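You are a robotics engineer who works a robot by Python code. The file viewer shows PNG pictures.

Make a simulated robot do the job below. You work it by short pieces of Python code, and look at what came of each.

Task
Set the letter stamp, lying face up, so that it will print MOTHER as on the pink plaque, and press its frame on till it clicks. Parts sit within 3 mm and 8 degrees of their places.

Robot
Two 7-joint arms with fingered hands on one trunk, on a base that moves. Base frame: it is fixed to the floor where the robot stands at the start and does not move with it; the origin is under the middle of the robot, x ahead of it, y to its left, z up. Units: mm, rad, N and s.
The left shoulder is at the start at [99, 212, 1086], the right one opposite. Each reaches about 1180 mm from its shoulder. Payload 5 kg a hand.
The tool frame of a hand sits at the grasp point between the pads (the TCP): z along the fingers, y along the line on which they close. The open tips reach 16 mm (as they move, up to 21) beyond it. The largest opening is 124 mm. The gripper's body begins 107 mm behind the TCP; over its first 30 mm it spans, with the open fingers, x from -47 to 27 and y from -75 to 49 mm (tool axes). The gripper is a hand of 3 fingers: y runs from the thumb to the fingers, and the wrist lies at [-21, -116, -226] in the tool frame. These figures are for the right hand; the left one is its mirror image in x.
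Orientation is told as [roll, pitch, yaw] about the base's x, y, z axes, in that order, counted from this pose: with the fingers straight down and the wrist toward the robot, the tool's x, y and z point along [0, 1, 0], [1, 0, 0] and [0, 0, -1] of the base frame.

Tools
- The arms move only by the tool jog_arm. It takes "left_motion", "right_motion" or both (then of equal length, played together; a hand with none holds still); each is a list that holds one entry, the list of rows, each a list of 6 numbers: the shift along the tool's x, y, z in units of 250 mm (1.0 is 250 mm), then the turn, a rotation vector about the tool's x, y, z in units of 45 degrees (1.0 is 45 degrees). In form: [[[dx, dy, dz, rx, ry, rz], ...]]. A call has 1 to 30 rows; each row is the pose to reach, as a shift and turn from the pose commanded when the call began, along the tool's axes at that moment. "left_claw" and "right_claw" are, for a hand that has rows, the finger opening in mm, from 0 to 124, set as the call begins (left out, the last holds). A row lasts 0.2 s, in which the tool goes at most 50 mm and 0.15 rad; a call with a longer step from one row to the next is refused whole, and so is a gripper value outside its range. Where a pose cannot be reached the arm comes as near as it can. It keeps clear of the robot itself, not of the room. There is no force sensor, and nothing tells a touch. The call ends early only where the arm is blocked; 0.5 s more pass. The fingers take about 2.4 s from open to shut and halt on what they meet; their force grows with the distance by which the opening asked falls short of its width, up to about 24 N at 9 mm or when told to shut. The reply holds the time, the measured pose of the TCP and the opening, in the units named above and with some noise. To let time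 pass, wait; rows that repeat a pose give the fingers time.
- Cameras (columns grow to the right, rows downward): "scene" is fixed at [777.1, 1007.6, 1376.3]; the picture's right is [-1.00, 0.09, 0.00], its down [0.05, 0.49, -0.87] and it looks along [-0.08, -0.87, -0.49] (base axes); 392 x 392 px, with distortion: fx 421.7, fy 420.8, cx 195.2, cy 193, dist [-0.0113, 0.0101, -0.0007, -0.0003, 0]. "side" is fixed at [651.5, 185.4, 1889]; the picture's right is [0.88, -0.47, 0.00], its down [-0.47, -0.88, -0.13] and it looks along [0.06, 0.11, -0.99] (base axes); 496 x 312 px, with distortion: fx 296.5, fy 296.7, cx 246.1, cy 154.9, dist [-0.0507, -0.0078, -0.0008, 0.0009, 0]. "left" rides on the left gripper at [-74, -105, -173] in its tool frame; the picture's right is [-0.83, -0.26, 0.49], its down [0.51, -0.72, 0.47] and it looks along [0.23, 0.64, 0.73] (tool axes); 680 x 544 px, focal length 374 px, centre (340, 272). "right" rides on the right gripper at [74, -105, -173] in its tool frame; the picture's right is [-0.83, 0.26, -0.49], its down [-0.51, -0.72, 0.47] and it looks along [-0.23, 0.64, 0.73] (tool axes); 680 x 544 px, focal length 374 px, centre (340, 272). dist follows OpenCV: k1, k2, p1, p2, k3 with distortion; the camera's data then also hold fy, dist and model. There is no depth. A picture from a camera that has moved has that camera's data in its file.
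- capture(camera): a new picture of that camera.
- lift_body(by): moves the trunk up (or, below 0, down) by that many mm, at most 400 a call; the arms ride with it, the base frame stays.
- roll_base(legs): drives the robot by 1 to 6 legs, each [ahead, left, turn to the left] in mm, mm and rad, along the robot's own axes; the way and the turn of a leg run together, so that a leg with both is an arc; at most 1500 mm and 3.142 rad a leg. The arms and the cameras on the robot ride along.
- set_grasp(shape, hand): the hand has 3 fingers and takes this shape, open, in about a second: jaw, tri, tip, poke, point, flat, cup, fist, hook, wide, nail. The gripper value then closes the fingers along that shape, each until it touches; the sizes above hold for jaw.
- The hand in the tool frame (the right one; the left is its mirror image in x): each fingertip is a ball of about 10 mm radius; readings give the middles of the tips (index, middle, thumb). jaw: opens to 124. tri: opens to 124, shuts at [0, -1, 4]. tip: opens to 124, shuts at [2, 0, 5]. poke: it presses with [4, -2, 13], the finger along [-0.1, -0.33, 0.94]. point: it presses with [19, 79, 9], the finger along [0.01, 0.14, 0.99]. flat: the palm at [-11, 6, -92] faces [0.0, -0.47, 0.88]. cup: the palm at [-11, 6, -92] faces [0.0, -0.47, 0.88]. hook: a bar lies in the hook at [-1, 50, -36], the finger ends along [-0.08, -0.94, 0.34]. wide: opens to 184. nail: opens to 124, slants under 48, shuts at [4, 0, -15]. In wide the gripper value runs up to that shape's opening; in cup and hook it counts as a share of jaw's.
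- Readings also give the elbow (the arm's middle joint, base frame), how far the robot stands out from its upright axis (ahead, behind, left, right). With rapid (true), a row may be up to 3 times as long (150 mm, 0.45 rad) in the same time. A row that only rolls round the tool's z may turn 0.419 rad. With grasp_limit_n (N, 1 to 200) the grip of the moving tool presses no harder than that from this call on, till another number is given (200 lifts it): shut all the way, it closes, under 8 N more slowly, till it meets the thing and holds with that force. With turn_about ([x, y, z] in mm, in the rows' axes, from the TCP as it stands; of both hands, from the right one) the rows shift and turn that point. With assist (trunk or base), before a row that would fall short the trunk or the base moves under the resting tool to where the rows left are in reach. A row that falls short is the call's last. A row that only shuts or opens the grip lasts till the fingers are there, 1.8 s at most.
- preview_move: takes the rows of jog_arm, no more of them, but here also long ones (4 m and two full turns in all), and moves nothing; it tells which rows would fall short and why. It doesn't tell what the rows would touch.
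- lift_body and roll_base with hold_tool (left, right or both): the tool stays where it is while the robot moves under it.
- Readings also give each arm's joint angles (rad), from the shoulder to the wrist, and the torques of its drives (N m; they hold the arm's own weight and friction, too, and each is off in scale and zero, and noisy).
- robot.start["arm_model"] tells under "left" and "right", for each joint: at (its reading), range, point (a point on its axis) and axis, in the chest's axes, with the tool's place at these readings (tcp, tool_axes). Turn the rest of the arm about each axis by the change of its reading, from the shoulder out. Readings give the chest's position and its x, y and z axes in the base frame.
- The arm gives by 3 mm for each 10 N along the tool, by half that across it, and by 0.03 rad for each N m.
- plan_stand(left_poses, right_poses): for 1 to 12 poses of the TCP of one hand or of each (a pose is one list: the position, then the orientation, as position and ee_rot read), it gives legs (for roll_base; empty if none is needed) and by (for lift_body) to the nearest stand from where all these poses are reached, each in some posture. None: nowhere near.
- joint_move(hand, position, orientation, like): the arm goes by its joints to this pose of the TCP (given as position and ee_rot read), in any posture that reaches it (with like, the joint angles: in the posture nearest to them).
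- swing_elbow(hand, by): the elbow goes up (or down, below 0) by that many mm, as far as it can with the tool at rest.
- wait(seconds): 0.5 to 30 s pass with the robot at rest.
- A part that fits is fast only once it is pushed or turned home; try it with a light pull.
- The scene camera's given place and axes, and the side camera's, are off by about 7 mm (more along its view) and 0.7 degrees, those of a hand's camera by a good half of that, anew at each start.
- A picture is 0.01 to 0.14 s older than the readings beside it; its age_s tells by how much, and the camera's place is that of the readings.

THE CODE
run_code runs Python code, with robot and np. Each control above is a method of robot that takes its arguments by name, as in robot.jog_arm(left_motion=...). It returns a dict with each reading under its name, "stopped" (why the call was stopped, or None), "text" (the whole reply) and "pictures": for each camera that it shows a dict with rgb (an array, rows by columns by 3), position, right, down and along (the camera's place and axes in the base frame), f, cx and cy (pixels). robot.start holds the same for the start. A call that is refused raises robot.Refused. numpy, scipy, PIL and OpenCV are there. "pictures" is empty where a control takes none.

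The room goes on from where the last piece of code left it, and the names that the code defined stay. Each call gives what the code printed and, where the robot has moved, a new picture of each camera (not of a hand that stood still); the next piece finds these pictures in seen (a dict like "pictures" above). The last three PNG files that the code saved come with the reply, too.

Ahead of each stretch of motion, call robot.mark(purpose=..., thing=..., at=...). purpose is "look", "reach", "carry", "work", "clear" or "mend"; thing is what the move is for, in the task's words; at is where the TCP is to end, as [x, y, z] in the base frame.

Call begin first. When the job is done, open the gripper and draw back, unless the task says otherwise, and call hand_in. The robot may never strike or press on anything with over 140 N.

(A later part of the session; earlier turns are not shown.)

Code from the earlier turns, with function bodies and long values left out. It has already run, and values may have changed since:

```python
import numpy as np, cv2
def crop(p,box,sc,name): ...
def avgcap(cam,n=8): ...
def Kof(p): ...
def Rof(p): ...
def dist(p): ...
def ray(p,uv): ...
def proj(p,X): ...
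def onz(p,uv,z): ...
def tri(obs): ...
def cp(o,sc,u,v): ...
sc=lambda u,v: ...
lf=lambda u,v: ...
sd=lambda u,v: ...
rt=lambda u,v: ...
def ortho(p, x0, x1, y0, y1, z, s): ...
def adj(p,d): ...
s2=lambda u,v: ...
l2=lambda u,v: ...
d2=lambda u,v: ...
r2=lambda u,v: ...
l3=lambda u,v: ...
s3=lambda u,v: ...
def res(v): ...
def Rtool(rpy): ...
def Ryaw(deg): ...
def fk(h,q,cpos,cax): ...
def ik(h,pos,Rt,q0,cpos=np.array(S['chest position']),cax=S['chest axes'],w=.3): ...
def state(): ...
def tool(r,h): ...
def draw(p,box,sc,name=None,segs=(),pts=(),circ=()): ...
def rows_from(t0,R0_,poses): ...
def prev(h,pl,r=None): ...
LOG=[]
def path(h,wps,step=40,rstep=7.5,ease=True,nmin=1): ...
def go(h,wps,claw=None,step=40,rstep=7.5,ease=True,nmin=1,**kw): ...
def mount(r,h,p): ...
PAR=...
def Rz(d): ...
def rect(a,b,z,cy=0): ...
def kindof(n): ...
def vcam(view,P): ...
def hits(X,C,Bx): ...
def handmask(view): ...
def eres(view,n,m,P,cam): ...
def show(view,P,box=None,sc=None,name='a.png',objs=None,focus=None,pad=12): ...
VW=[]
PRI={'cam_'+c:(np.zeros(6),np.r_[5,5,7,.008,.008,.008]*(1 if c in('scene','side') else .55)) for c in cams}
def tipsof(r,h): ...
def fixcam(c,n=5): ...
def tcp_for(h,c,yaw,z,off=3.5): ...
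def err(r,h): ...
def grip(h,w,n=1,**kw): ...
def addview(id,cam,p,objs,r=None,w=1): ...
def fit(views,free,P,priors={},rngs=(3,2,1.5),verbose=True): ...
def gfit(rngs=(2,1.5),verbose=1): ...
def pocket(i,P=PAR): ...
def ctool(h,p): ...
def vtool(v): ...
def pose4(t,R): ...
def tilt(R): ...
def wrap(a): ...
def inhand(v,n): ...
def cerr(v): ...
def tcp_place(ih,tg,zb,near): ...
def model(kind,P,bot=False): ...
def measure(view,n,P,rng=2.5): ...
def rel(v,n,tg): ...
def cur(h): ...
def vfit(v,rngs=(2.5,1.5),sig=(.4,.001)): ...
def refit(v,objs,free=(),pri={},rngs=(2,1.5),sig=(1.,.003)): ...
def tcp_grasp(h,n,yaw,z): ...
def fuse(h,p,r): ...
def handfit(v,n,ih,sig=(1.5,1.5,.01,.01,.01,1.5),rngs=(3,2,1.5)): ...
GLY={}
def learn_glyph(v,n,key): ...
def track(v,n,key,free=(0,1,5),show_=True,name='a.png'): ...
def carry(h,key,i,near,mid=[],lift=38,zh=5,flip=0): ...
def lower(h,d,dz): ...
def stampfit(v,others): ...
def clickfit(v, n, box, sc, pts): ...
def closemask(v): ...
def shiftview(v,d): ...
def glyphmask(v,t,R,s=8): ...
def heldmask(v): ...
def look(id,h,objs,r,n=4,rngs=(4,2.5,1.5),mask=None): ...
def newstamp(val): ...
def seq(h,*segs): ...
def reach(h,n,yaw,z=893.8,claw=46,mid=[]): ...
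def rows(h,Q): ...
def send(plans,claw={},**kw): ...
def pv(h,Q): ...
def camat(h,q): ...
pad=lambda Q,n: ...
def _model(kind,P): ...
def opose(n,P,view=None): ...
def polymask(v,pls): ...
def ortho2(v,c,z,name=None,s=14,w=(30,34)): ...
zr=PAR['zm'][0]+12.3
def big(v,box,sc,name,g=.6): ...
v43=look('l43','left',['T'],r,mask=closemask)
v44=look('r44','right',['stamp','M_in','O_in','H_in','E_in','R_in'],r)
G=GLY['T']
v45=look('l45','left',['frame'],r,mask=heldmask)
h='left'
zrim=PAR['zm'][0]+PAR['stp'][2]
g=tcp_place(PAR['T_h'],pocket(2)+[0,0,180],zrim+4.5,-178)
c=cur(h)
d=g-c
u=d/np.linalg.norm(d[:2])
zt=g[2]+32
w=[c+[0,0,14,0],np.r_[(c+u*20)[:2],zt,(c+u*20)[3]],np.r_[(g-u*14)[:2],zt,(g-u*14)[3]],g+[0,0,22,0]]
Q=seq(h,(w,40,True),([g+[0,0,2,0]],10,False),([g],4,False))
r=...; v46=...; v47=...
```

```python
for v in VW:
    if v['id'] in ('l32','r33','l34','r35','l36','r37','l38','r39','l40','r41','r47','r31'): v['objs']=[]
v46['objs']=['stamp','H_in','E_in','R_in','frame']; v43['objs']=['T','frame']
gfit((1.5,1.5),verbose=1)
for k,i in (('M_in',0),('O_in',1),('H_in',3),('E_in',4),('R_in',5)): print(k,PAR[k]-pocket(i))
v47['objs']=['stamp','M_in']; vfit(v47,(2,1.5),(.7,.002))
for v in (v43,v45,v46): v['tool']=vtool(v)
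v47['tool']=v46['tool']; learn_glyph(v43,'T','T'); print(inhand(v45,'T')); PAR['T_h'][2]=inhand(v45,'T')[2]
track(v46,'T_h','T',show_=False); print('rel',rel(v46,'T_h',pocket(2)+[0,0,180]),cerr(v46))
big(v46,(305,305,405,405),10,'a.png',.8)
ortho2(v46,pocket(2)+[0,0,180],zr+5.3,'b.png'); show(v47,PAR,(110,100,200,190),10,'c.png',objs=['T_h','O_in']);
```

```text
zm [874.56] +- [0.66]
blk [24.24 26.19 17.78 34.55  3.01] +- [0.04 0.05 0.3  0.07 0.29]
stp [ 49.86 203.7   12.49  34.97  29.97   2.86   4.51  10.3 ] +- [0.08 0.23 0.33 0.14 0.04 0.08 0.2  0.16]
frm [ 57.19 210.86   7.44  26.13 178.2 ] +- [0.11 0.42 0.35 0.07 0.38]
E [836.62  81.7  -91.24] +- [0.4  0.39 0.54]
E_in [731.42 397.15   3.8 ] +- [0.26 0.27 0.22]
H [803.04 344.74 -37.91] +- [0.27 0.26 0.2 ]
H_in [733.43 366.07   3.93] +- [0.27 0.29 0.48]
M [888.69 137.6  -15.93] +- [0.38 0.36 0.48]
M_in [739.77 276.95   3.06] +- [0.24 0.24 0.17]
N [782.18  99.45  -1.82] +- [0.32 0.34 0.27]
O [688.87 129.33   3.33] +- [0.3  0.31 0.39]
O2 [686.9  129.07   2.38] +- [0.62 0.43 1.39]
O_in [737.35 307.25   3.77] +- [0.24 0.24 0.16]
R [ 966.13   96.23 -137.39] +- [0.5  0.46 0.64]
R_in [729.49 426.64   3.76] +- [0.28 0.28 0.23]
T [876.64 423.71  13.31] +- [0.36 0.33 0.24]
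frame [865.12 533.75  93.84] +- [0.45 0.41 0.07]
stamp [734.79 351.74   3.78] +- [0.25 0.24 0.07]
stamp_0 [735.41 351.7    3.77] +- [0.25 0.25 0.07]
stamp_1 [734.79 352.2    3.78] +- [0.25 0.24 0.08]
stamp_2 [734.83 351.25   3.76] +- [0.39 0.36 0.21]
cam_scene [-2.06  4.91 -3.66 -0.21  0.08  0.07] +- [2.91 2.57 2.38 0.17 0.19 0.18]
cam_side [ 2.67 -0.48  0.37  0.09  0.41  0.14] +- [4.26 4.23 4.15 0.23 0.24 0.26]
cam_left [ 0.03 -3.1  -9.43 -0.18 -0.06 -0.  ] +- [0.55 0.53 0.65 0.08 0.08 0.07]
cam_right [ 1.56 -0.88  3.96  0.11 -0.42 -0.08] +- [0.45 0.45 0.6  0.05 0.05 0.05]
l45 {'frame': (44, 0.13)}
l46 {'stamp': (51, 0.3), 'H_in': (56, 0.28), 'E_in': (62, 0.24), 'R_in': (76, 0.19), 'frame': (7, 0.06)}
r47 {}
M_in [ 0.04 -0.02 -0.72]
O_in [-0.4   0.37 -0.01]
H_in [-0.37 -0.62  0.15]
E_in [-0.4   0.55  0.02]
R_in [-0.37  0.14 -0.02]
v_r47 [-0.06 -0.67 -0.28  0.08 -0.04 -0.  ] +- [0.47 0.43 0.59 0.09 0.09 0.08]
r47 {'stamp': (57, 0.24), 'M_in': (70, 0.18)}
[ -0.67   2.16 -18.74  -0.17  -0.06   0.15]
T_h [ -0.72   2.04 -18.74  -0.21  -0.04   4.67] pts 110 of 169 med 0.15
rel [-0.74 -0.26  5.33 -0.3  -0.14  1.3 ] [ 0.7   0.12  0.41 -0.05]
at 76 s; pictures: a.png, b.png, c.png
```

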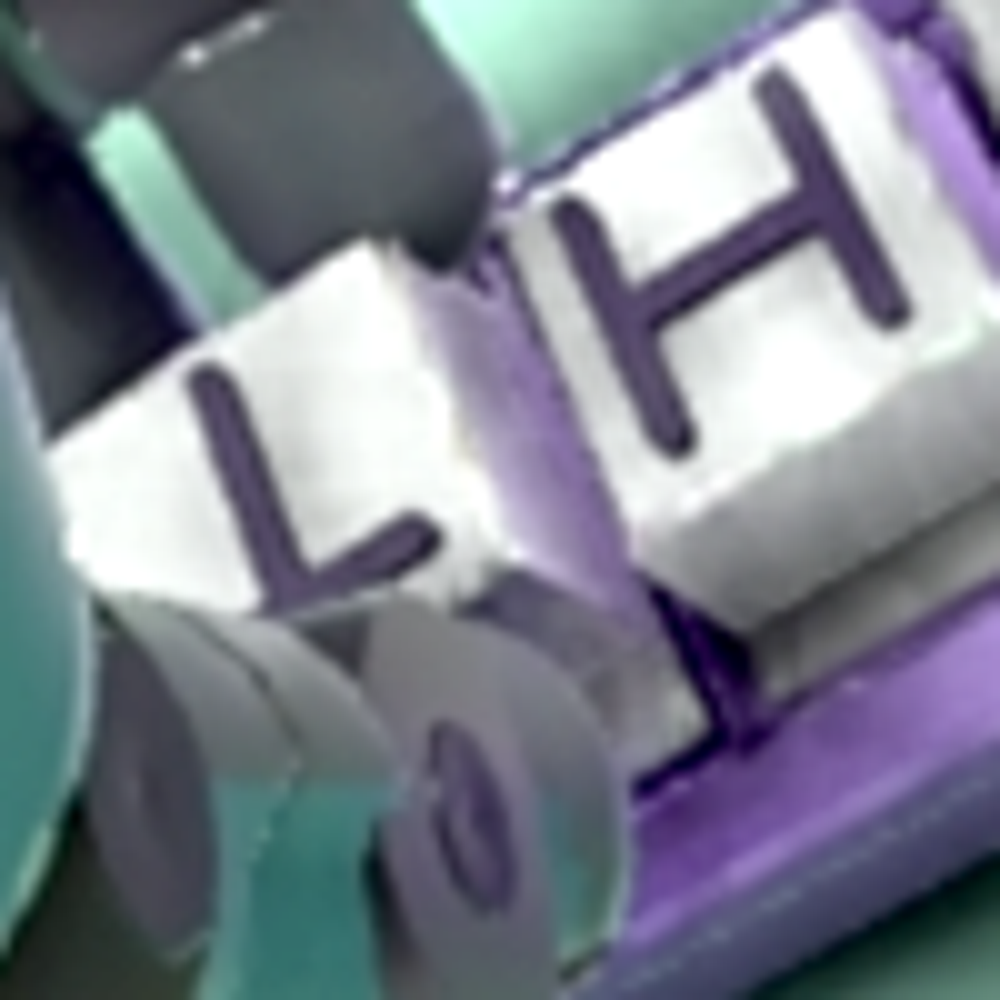

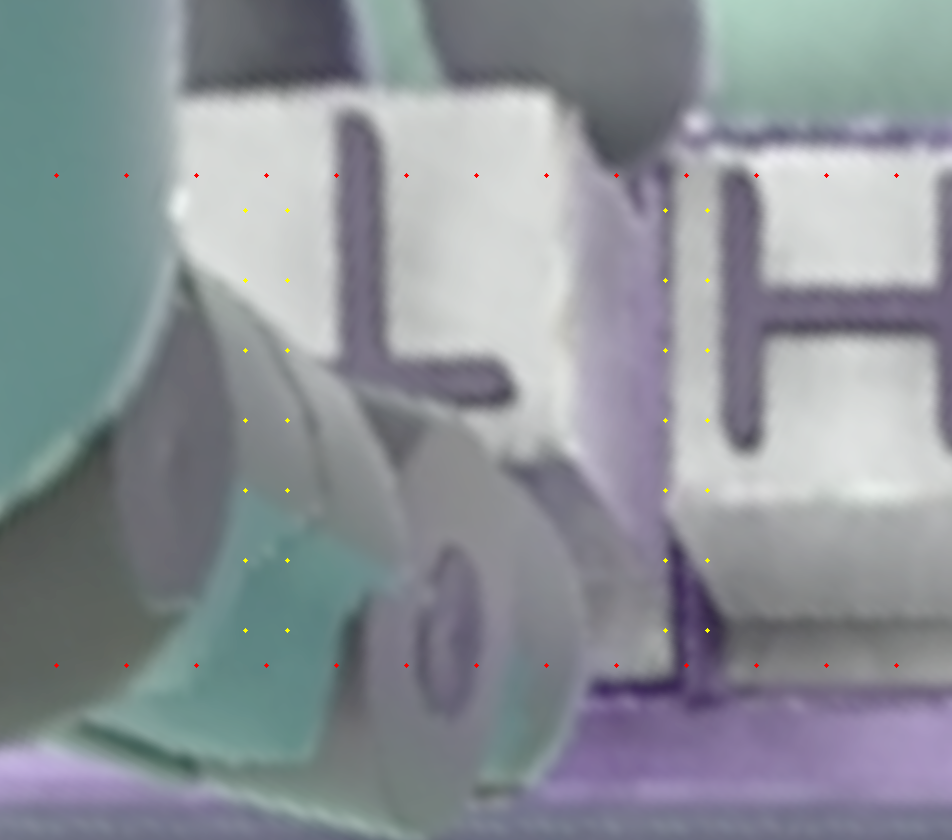

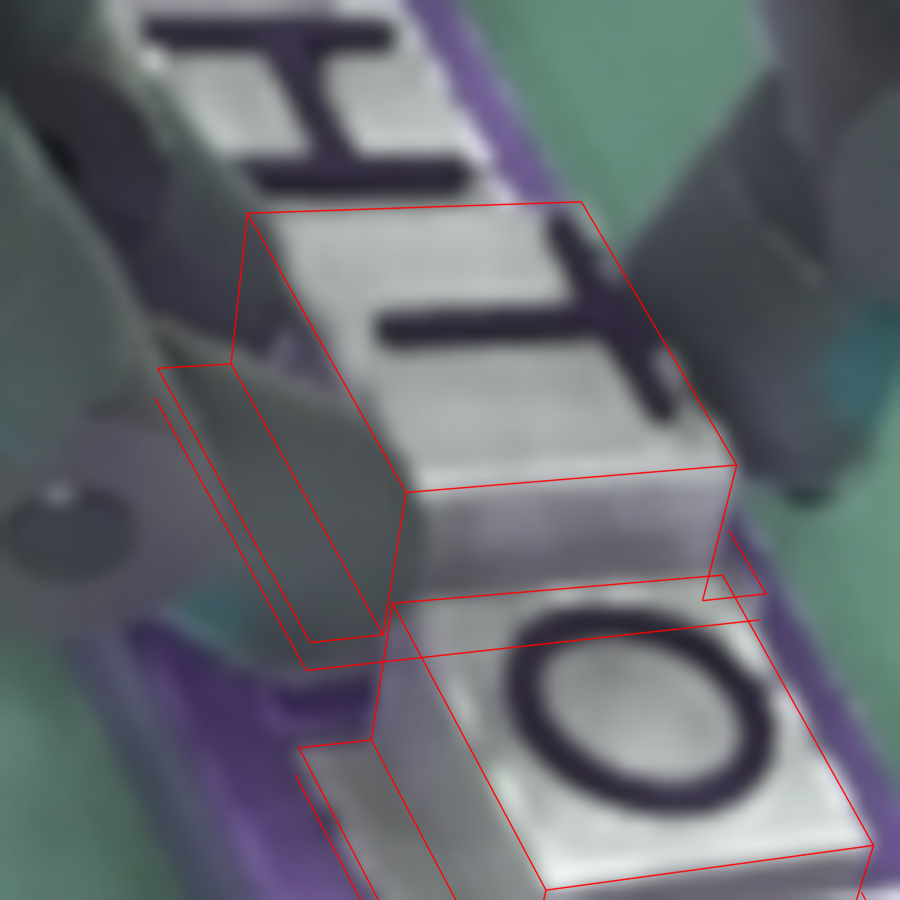

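```python
c=cur('left'); d=np.array([-1.3,-.4,0,-1.3])
r=send({'left':np.array([c+d+[0,0,-z,0] for z in (1.5,3.4,3.8)])})
v48=look('l48','left',['stamp','H_in','E_in','R_in','frame'],r,mask=heldmask,n=8)
track(v48,'T_h','T',show_=False); rl=rel(v48,'T_h',pocket(2)+[0,0,180]); print('rel',rl,r['left_fingertips'])
big(v48,(305,305,405,405),10,'a.png',.8)
ortho2(v48,pocket(2)+[0,0,180],PAR['zm'][0]+PAR['stp'][2]+rl[2],'b.png');
```

```text
left cmd [ 733.8   338.59  906.92 -180.84] got [734.6, 339.3, 906.8] [ -0.17   0.06 179.45] w 19.0 rows 3 t 76.4 stopped None
v_l48 [-0.46 -0.16  0.85  0.07 -0.06  0.08] +- [0.37 0.35 0.27 0.09 0.09 0.06]
l48 {'stamp': (56, 0.2), 'H_in': (47, 0.54), 'E_in': (44, 0.23), 'R_in': (67, 0.16), 'frame': (9, 0.08)}
cerr [1.01 0.73 0.06 0.22] tilt [-0.11 -0.08]
T_h [ -0.71   2.03 -18.74  -0.21  -0.04   4.66] pts 111 of 169 med 0.16
rel [ 0.26 -0.54  1.18 -0.33 -0.11  0.26] [[-8.1, 19.0, 3.7], [15.2, 16.7, 5.2], [0.2, -21.8, 4.0]]
at 76 s; pictures: scene, left, side, a.png, b.png
```

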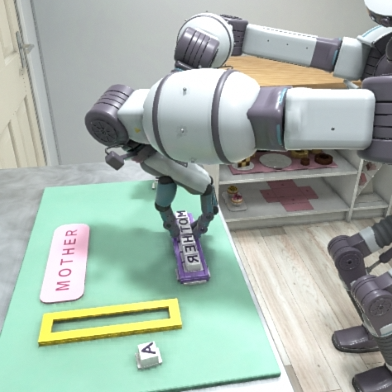

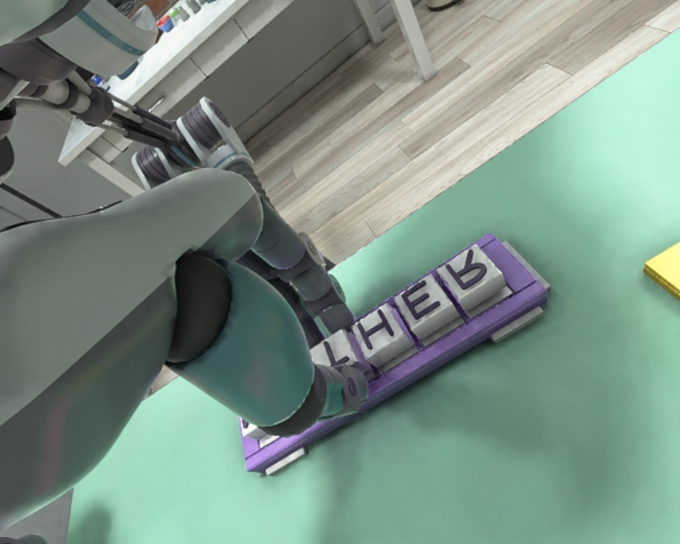

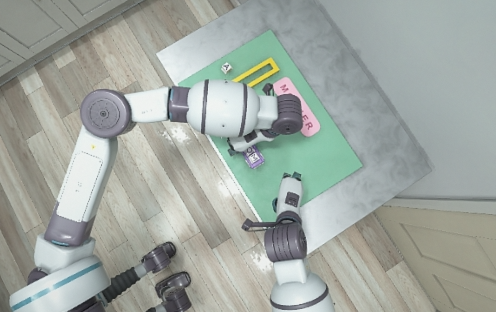

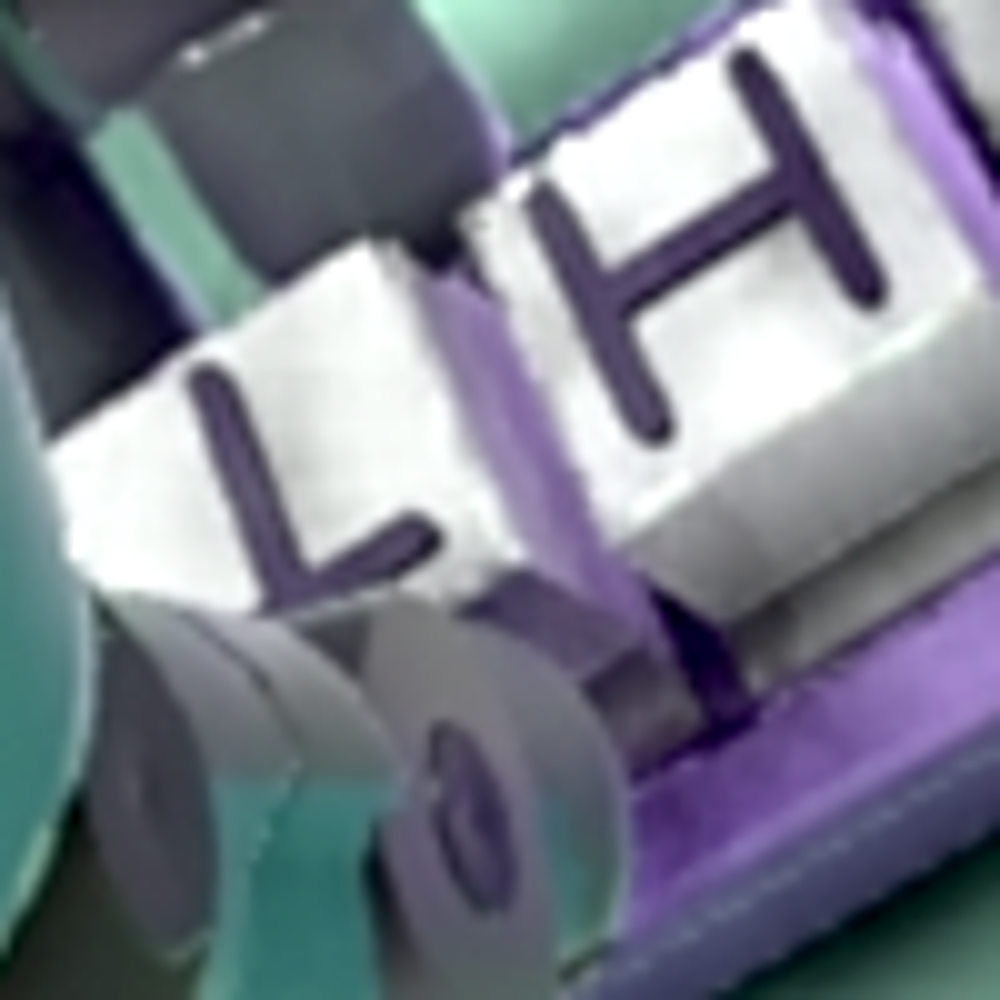

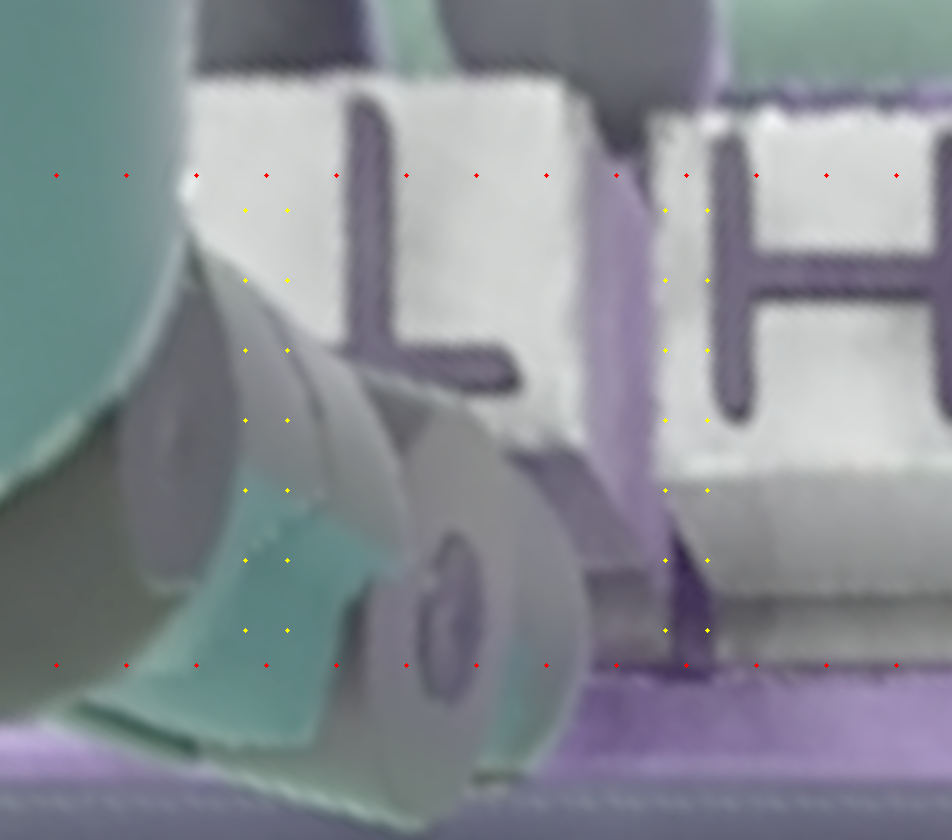

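```python
c=cur('left'); d=np.array([-.1,-.8,0,-.2])
r=send({'left':np.array([c+d+[0,0,-z,0] for z in (0,.8,2.4,3.3)])})
v49=look('l49','left',['stamp','E_in','R_in','frame'],r,mask=heldmask,n=8)
track(v49,'T_h','T',show_=False); rl=rel(v49,'T_h',pocket(2)+[0,0,180]); print('rel',rl,r['left_fingertips'],r['left_joint torques'],LOG[-2]['left_joint torques'])
big(v49,(305,305,405,405),10,'a.png',.8)
ortho2(v49,pocket(2)+[0,0,180],zr,'b.png');
```

```text
left cmd [ 733.7   337.79  903.62 -181.04] got [734.0, 338.5, 904.4] [ -0.17   0.11 178.88] w 18.7 rows 4 t 77.5 stopped None
v_l49 [-0.12 -0.21  0.95  0.05 -0.06  0.01] +- [0.38 0.35 0.27 0.09 0.09 0.06]
l49 {'stamp': (62, 0.22), 'E_in': (53, 0.23), 'R_in': (80, 0.17), 'frame': (8, 0.06)}
cerr [ 0.67  0.45  0.62 -0.05] tilt [-0.15 -0.04]
T_h [ -0.95   1.91 -18.74  -0.21  -0.04   5.24] pts 111 of 169 med 0.16
rel [ 0.54  0.39 -1.55 -0.36 -0.07  0.37] [[-8.0, 17.8, 3.7], [15.2, 16.7, 5.2], [-1.1, -22.1, 3.8]] [43.46, 7.25, 14.18, -2.22, 0.48, -0.95, 0.05] [44.62, 8.15, 14.73, -2.93, 0.56, -1.22, 0.11]
at 77 s; pictures: scene, side, a.png, b.png
```

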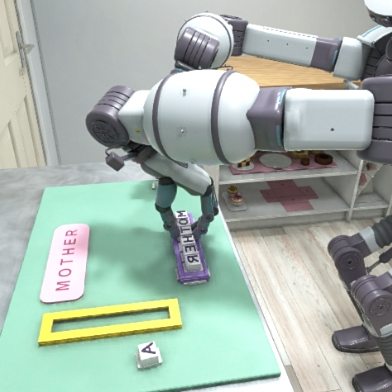

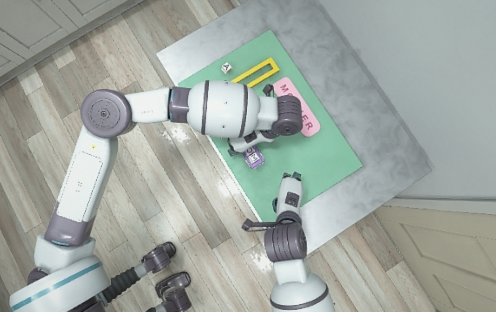

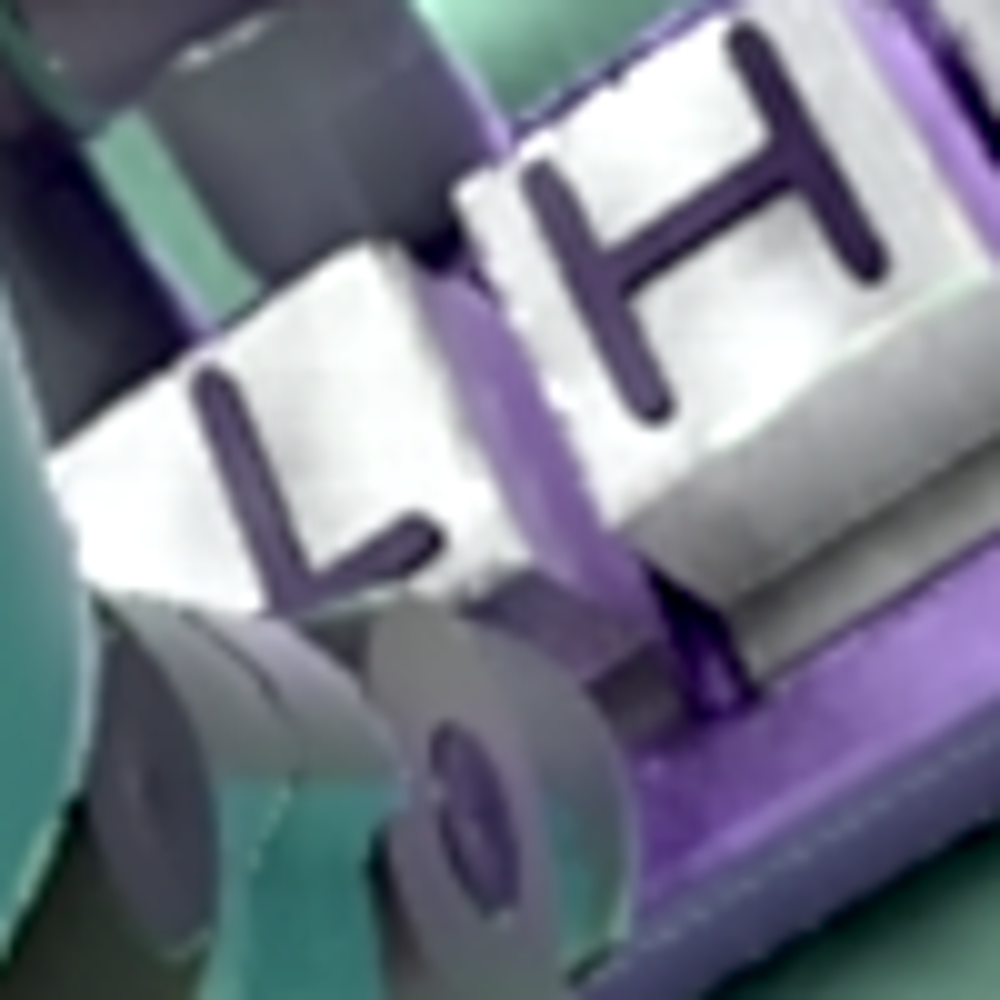

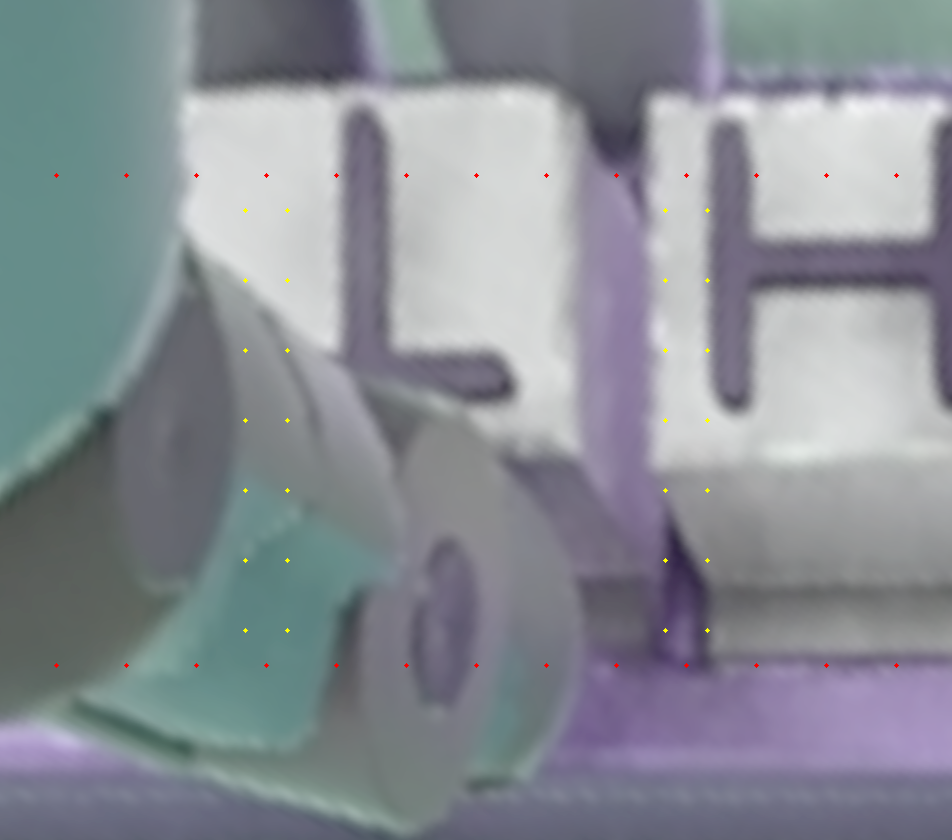

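```python
robot.mark(purpose='clear',thing='letter T',at=[734,338,930])
r=send({'left':np.array([cur('left')+[0,0,-.4,0]]*2)},{'left':44})
v50=look('l50','left',['stamp','E_in','R_in','frame'],r,mask=heldmask,n=6)
PAR['T_in']=pocket(2)+[0,0,180]; track(v50,'T_in','T',name='c.png'); print(pocket(2),r['left_grip_width'],r['left_fingertips'])
v51=look('r51','right',['stamp','M_in'],r,n=8)
t,R=v50['tool']; tips=[t+R@np.array(x) for x in r['left_fingertips']]
draw(vcam(v51,PAR),(70,70,250,220),6,'a.png',circ=[(x,10) for x in tips])
r44=[x for x in LOG if abs(x['clock']-68.3)<.1][0]; t,R=v43['tool']; tips=[t+R@np.array(x) for x in r44['left_fingertips']]; print(r44['left_fingertips'])
draw(vcam(v44,PAR),(220,50,330,120),11,'b.png',circ=[(x,10) for x in tips],pts=[np.r_[x[:2],PAR['zm'][0]] for x in tips]);
```

```text
left cmd [ 733.7   337.79  903.22 -181.04] got [733.0, 338.3, 904.3] [ -0.17   0.06 178.88] w 42.3 rows 2 t 79.1 stopped None
v_l50 [ 0.14  0.24  0.85  0.01 -0.04  0.03] +- [0.38 0.35 0.26 0.09 0.09 0.06]
l50 {'stamp': (62, 0.2), 'E_in': (60, 0.26), 'R_in': (78, 0.2), 'frame': (7, 0.03)}
cerr [ 0.59  0.41 -0.21 -0.05] tilt [-0.11 -0.  ]
T_in [735.42 336.58 184.09] pts 156 of 169 med 0.16
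[735.78 336.79   3.78] 42.3 [[-8.9, 31.6, 6.2], [15.3, 32.5, 5.3], [0.8, -32.9, 4.4]]
v_r51 [ 0.15 -0.55 -0.34  0.11 -0.06 -0.03] +- [0.46 0.42 0.57 0.09 0.09 0.09]
r51 {'stamp': (66, 0.39), 'M_in': (70, 0.14)}
cerr [ 0.75  1.84  2.55 -0.09] tilt [0.17 0.07]
[[-8.8, 32.9, 4.7], [16.1, 32.9, 5.3], [0.6, -34.3, 3.7]]
at 79 s; pictures: scene, left, side, c.png, a.png, b.png
```

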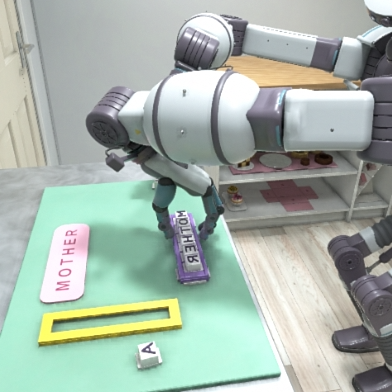

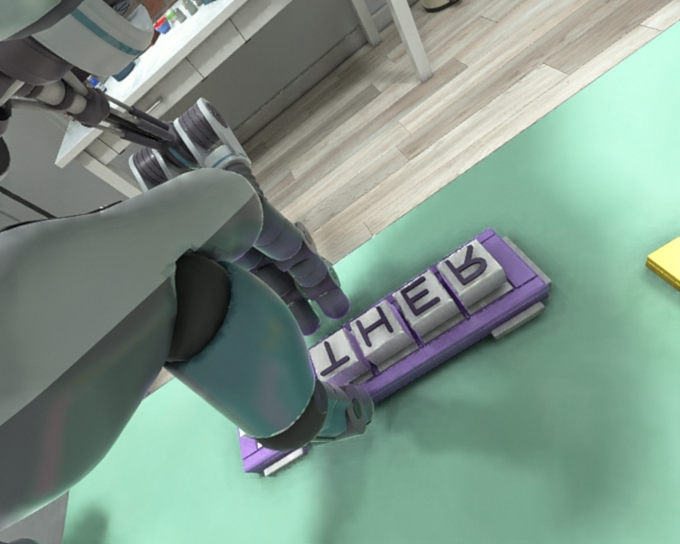

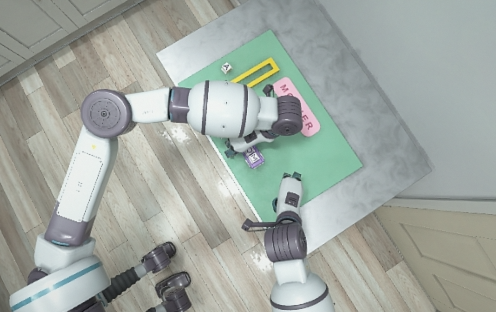

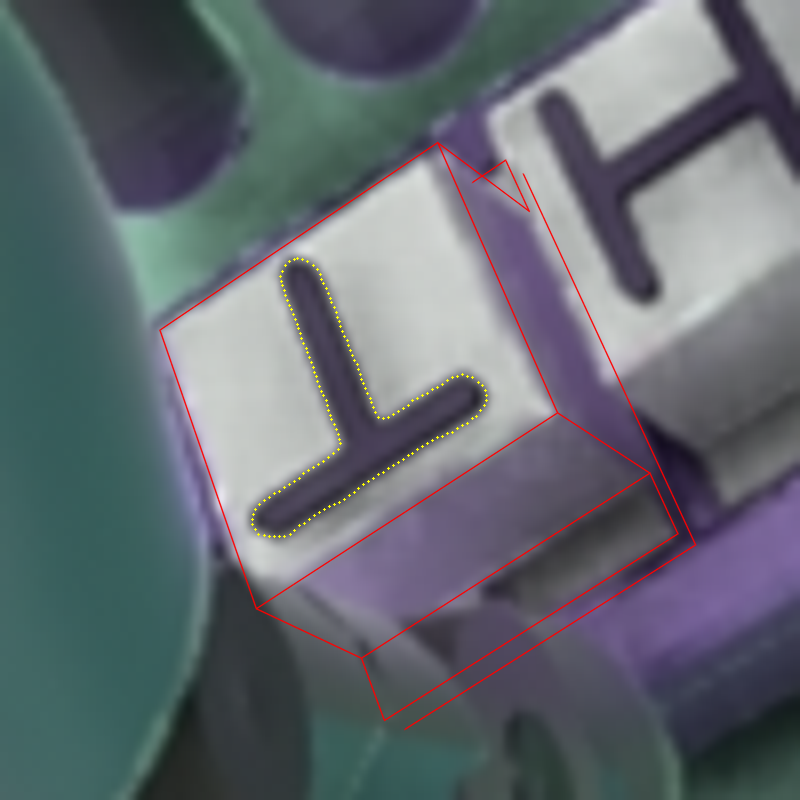

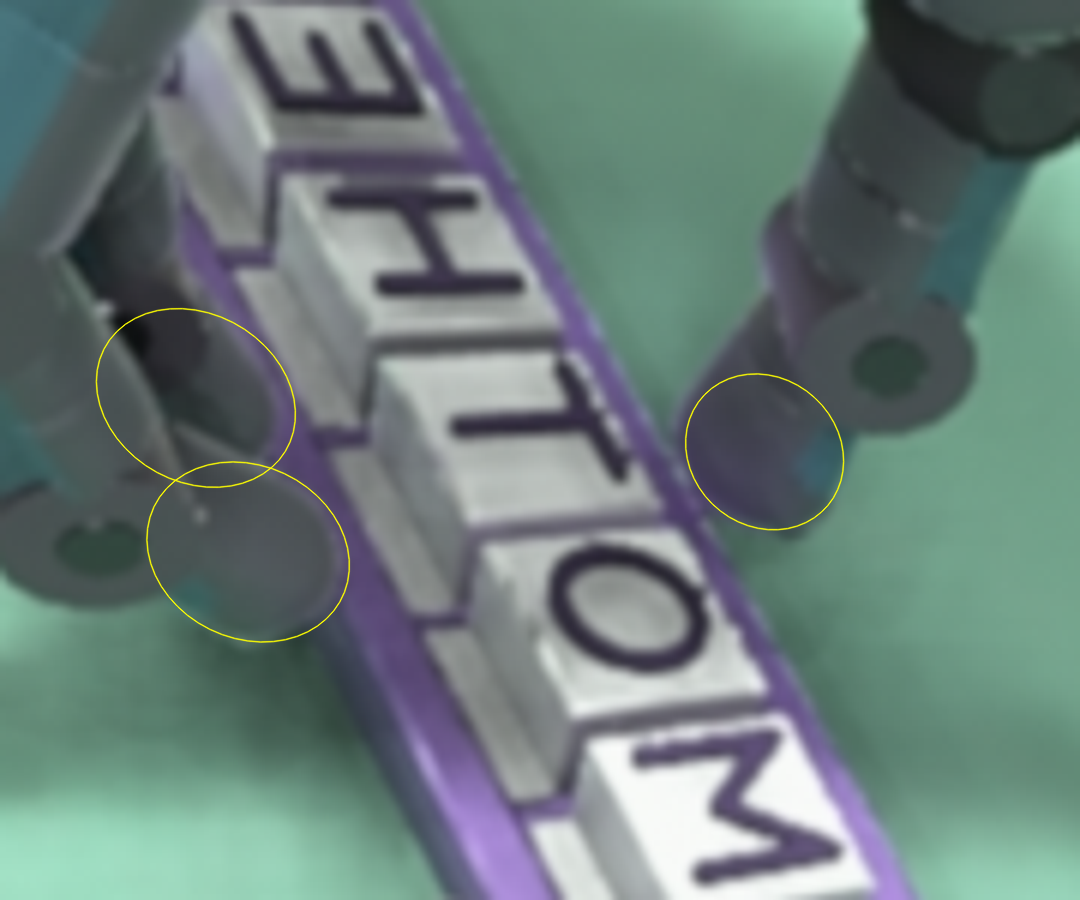

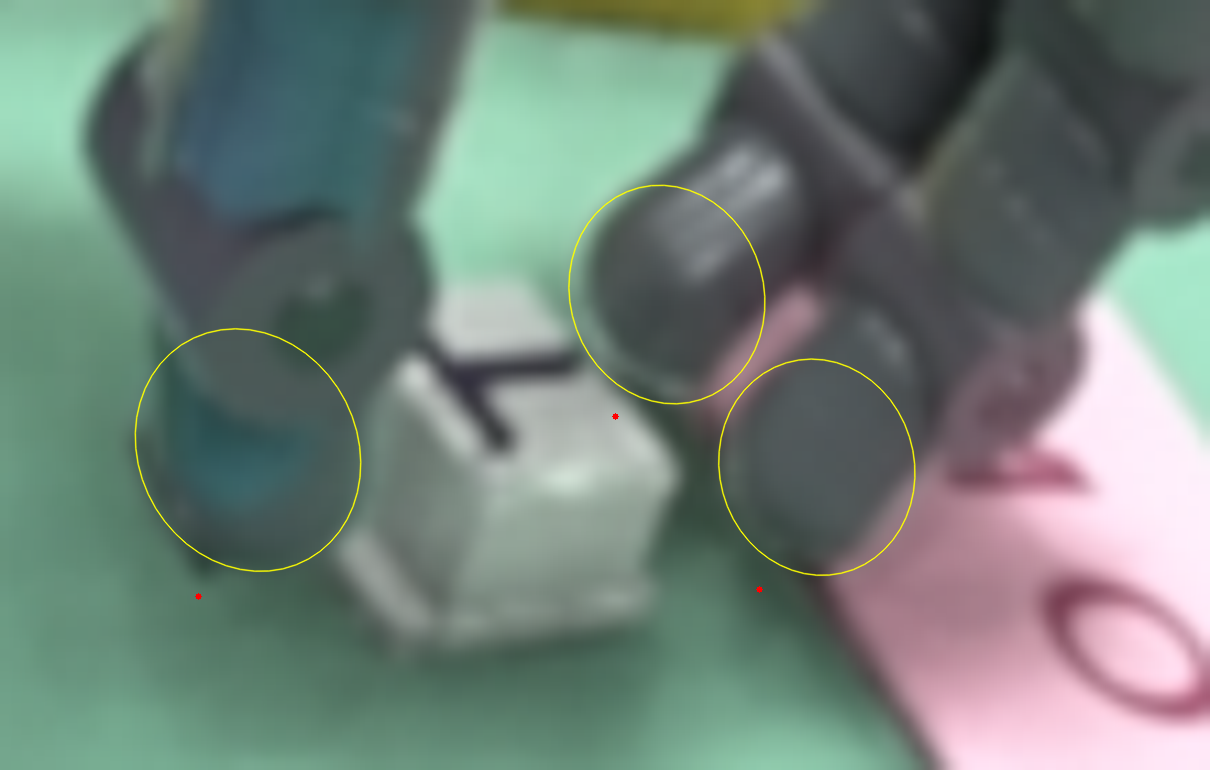

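```python
h='left'; yaw=PAR['frame'][2]-180
g=np.r_[np.r_[PAR['frame'][:2],893.5]-Rz(yaw)@np.array([-.7,2.0,0]),yaw]; print(g)
robot.mark(purpose='reach',thing='frame',at=[round(g[0]),round(g[1]),891])
c=cur(h); d=g-c; u=d/np.linalg.norm(d[:2]); u[2]=0
w=[c+[0,0,25,0],np.r_[(c+u*22)[:2],950,(c+u*22)[3]],np.r_[(g-u*20)[:2],940,(g-u*20)[3]],g+[0,0,24,0]]
Q=seq(h,(w,42,True),([g+[0,0,4,0]],12,False),([g],4,False)); print(len(Q))
if pv(h,Q):
    r=send({h:Q},{h:72}); print(r['left_fingertips'])
    v52=look('l52','left',['frame'],r,mask=heldmask,n=6)
    print(inhand(v52,'frame'))
    ins=['M_in','O_in','T_in','H_in','E_in','R_in']
    v53=look('r53','right',['stamp']+ins,r,n=8)
    show(v52,PAR,(0,0,680,544),2,'a.png',objs=['frame']); show(v53,PAR,(40,0,330,290),4,'b.png',objs=ins+['frame'])
```

```text
[863.17 532.92 893.5  -86.16]
18
every row is in reach
left fingertips at the last pose, as now bent (base frame): [[858.0, 501.0, 887.0], [880.0, 502.0, 888.0], [861.0, 566.0, 889.0]]
left cmd [863.17 532.92 893.5  -86.16] got [864.3, 534.1, 893.6] [  0.17   0.17 -86.4 ] w 68.9 rows 18 t 83.1 stopped None
[[-9.7, 45.1, 4.9], [15.9, 44.8, 4.9], [-0.1, -45.6, 3.2]]
v_l52 [ 0.48 -1.2   0.68  0.16  0.09 -0.08] +- [0.41 0.35 0.24 0.09 0.09 0.07]
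l52 {'frame': (120, 0.16)}
cerr [-0.13  0.84 -0.4  -0.24] tilt [0.02 0.05]
[   0.15    2.07  -18.54    0.02    0.05 -179.76]
v_r53 [-0.14 -0.65 -0.49  0.06 -0.04  0.03] +- [0.39 0.38 0.47 0.08 0.08 0.05]
r53 {'stamp': (86, 0.24), 'M_in': (75, 0.16), 'O_in': (66, 0.38), 'T_in': (64, 0.29), 'H_in': (61, 0.37), 'E_in': (65, 0.24), 'R_in': (68, 0.27)}
cerr [ 0.54  1.85  2.43 -0.17] tilt [0.19 0.08]
at 83 s; pictures: scene, left, side, a.png, b.png
```

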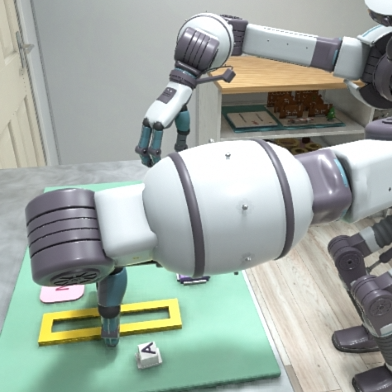

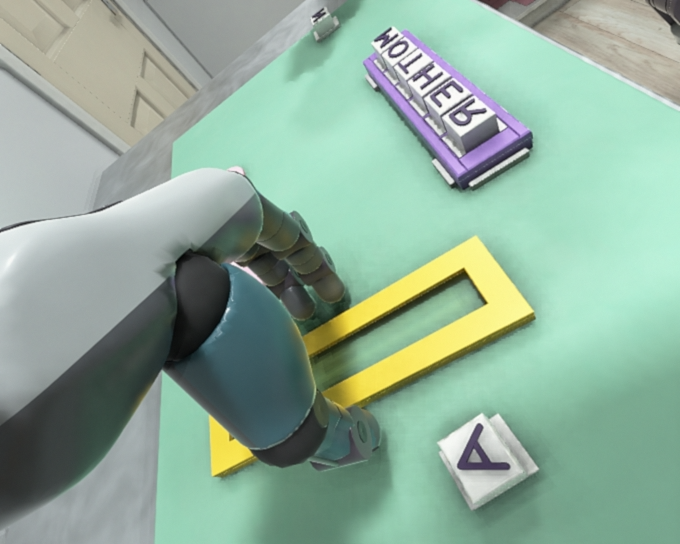

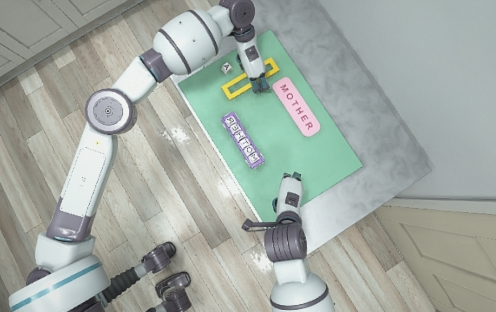

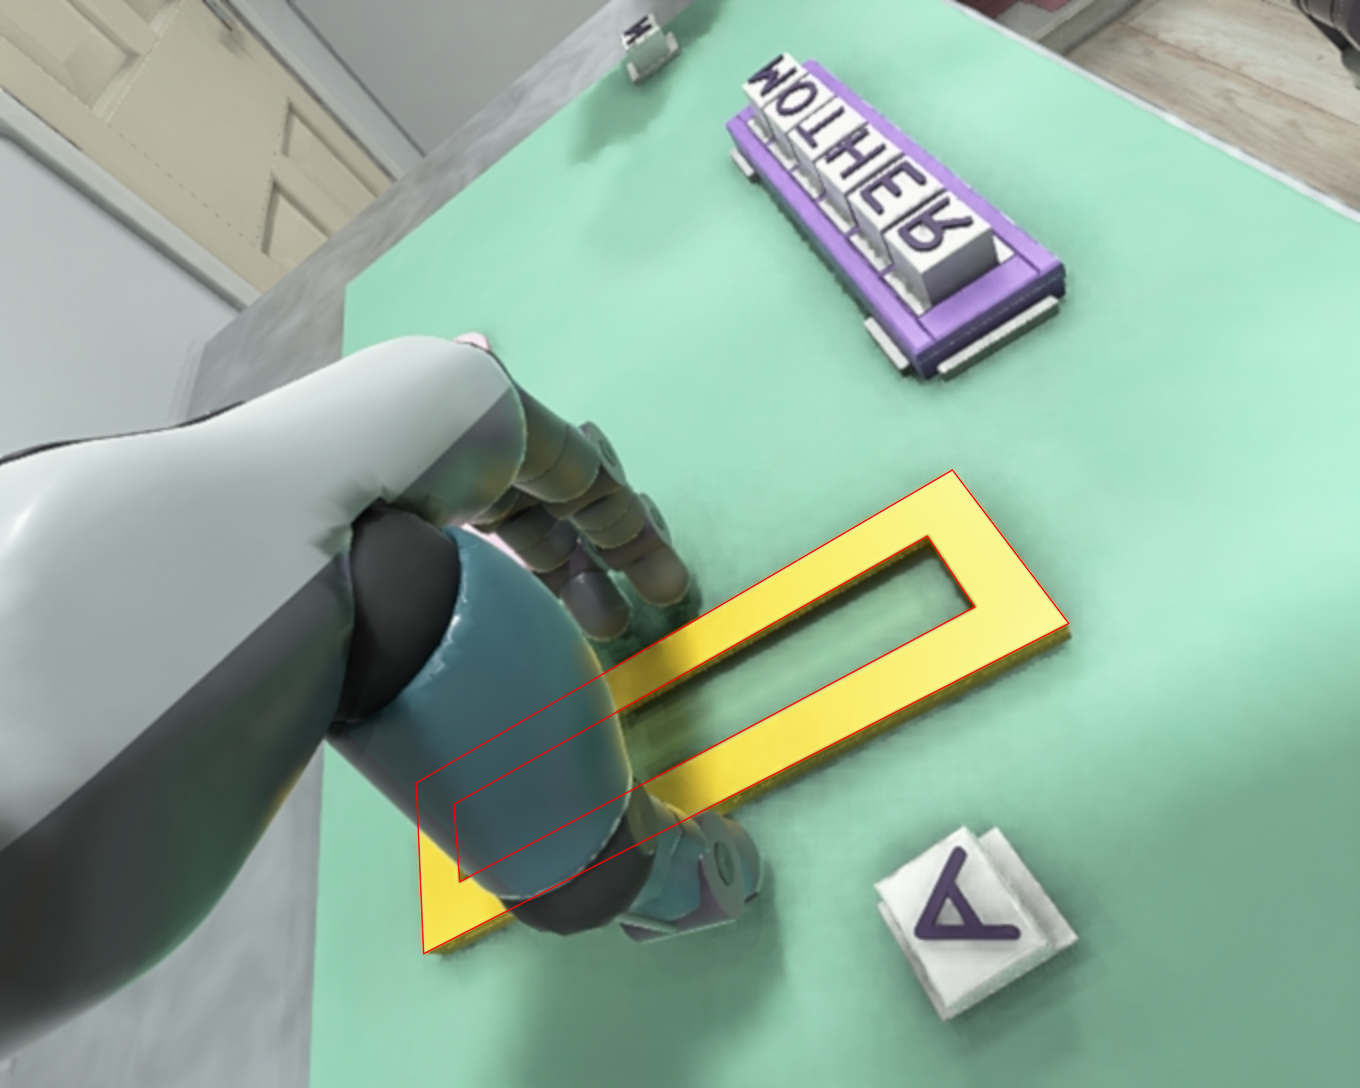

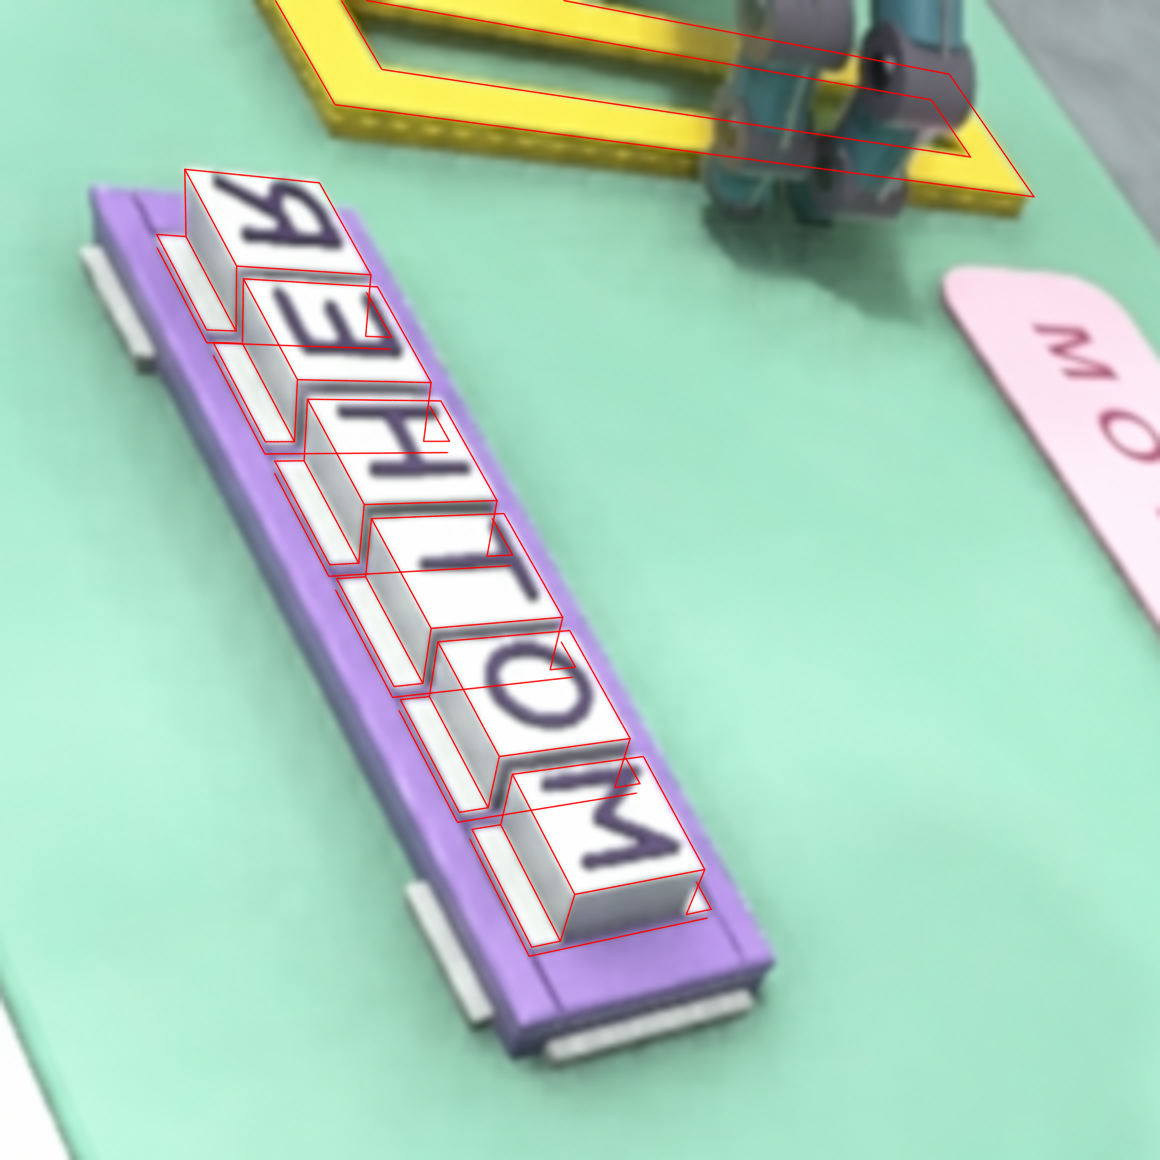

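```python
PAR['T_in'][2]-=180; GLY['T']=GLY['T']*[-1,-1,1]
newstamp(PAR['stamp']); v52['objs']=['frame','stamp','N']+ins; v53['objs']=['stamp']+ins
fit([v52,v53],['stamp','v_l52','v_r53']+ins,PAR,PRI,(2,1.5))
for i,k in enumerate(ins): print(k,PAR[k]-pocket(i))
v52['tool']=vtool(v52); print(inhand(v52,'frame'))
c=cur('left')
r=send({'left':np.array([c+[0,0,-z,0] for z in (2,3.2,3.5)])}); print(r['left_fingertips'],r['left_joint torques'],LOG[-2]['left_joint torques'])
v54=look('l54','left',['frame','stamp','N']+ins,r,mask=heldmask,n=4)
```

```text
stamp [734.82 351.26   3.77] +- [0.16 0.24 0.09]
M_in [739.69 276.28   3.04] +- [0.2  0.32 0.57]
O_in [737.7  306.21   3.73] +- [0.18 0.36 0.59]
T_in [735.58 335.52   3.98] +- [0.17 0.37 0.61]
H_in [733.77 365.85   4.1 ] +- [0.16 0.4  0.55]
E_in [731.5  396.41   3.86] +- [0.15 0.38 0.52]
R_in [729.57 425.88   3.63] +- [0.14 0.35 0.48]
l52 {'frame': (120, 0.18), 'stamp': (94, 0.2), 'N': (25, 0.15), 'M_in': (33, 0.17), 'O_in': (49, 0.28), 'T_in': (48, 0.27), 'H_in': (42, 0.25), 'E_in': (45, 0.2), 'R_in': (56, 0.22)}
r53 {'stamp': (87, 0.14), 'M_in': (75, 0.18), 'O_in': (60, 0.14), 'T_in': (56, 0.17), 'H_in': (56, 0.2), 'E_in': (66, 0.26), 'R_in': (68, 0.19)}
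M_in [-0.06 -0.22 -0.73]
O_in [-0.07 -0.19 -0.04]
T_in [-0.23 -0.78  0.21]
H_in [-0.07 -0.36  0.33]
E_in [-0.37  0.29  0.09]
R_in [-0.33 -0.14 -0.14]
[   0.2     2.06  -18.56    0.02    0.06 -179.82]
left cmd [863.17 532.92 890.   -86.16] got [863.9, 533.5, 889.5] [  0.17   0.23 -86.29] w 68.9 rows 3 t 83.7 stopped None
[[-9.7, 45.1, 4.9], [15.9, 44.8, 4.9], [-0.1, -45.6, 3.2]] [46.45, 6.83, 10.65, -3.06, 1.23, -0.28, 0.15] [46.24, 7.76, 10.51, -3.53, 1.19, -0.34, 0.12]
v_l54 [-0.45 -0.49 -0.75  0.16  0.01 -0.08] +- [0.29 0.17 0.16 0.03 0.06 0.03]
l54 {'frame': (121, 0.17), 'stamp': (94, 0.22), 'N': (29, 0.17), 'M_in': (35, 0.22), 'O_in': (49, 0.26), 'T_in': (46, 0.24), 'H_in': (42, 0.24), 'E_in': (46, 0.19), 'R_in': (68, 0.23)}
cerr [-0.1   0.99  1.01 -0.18] tilt [0.04 0.05]
at 84 s; pictures: scene, side
```

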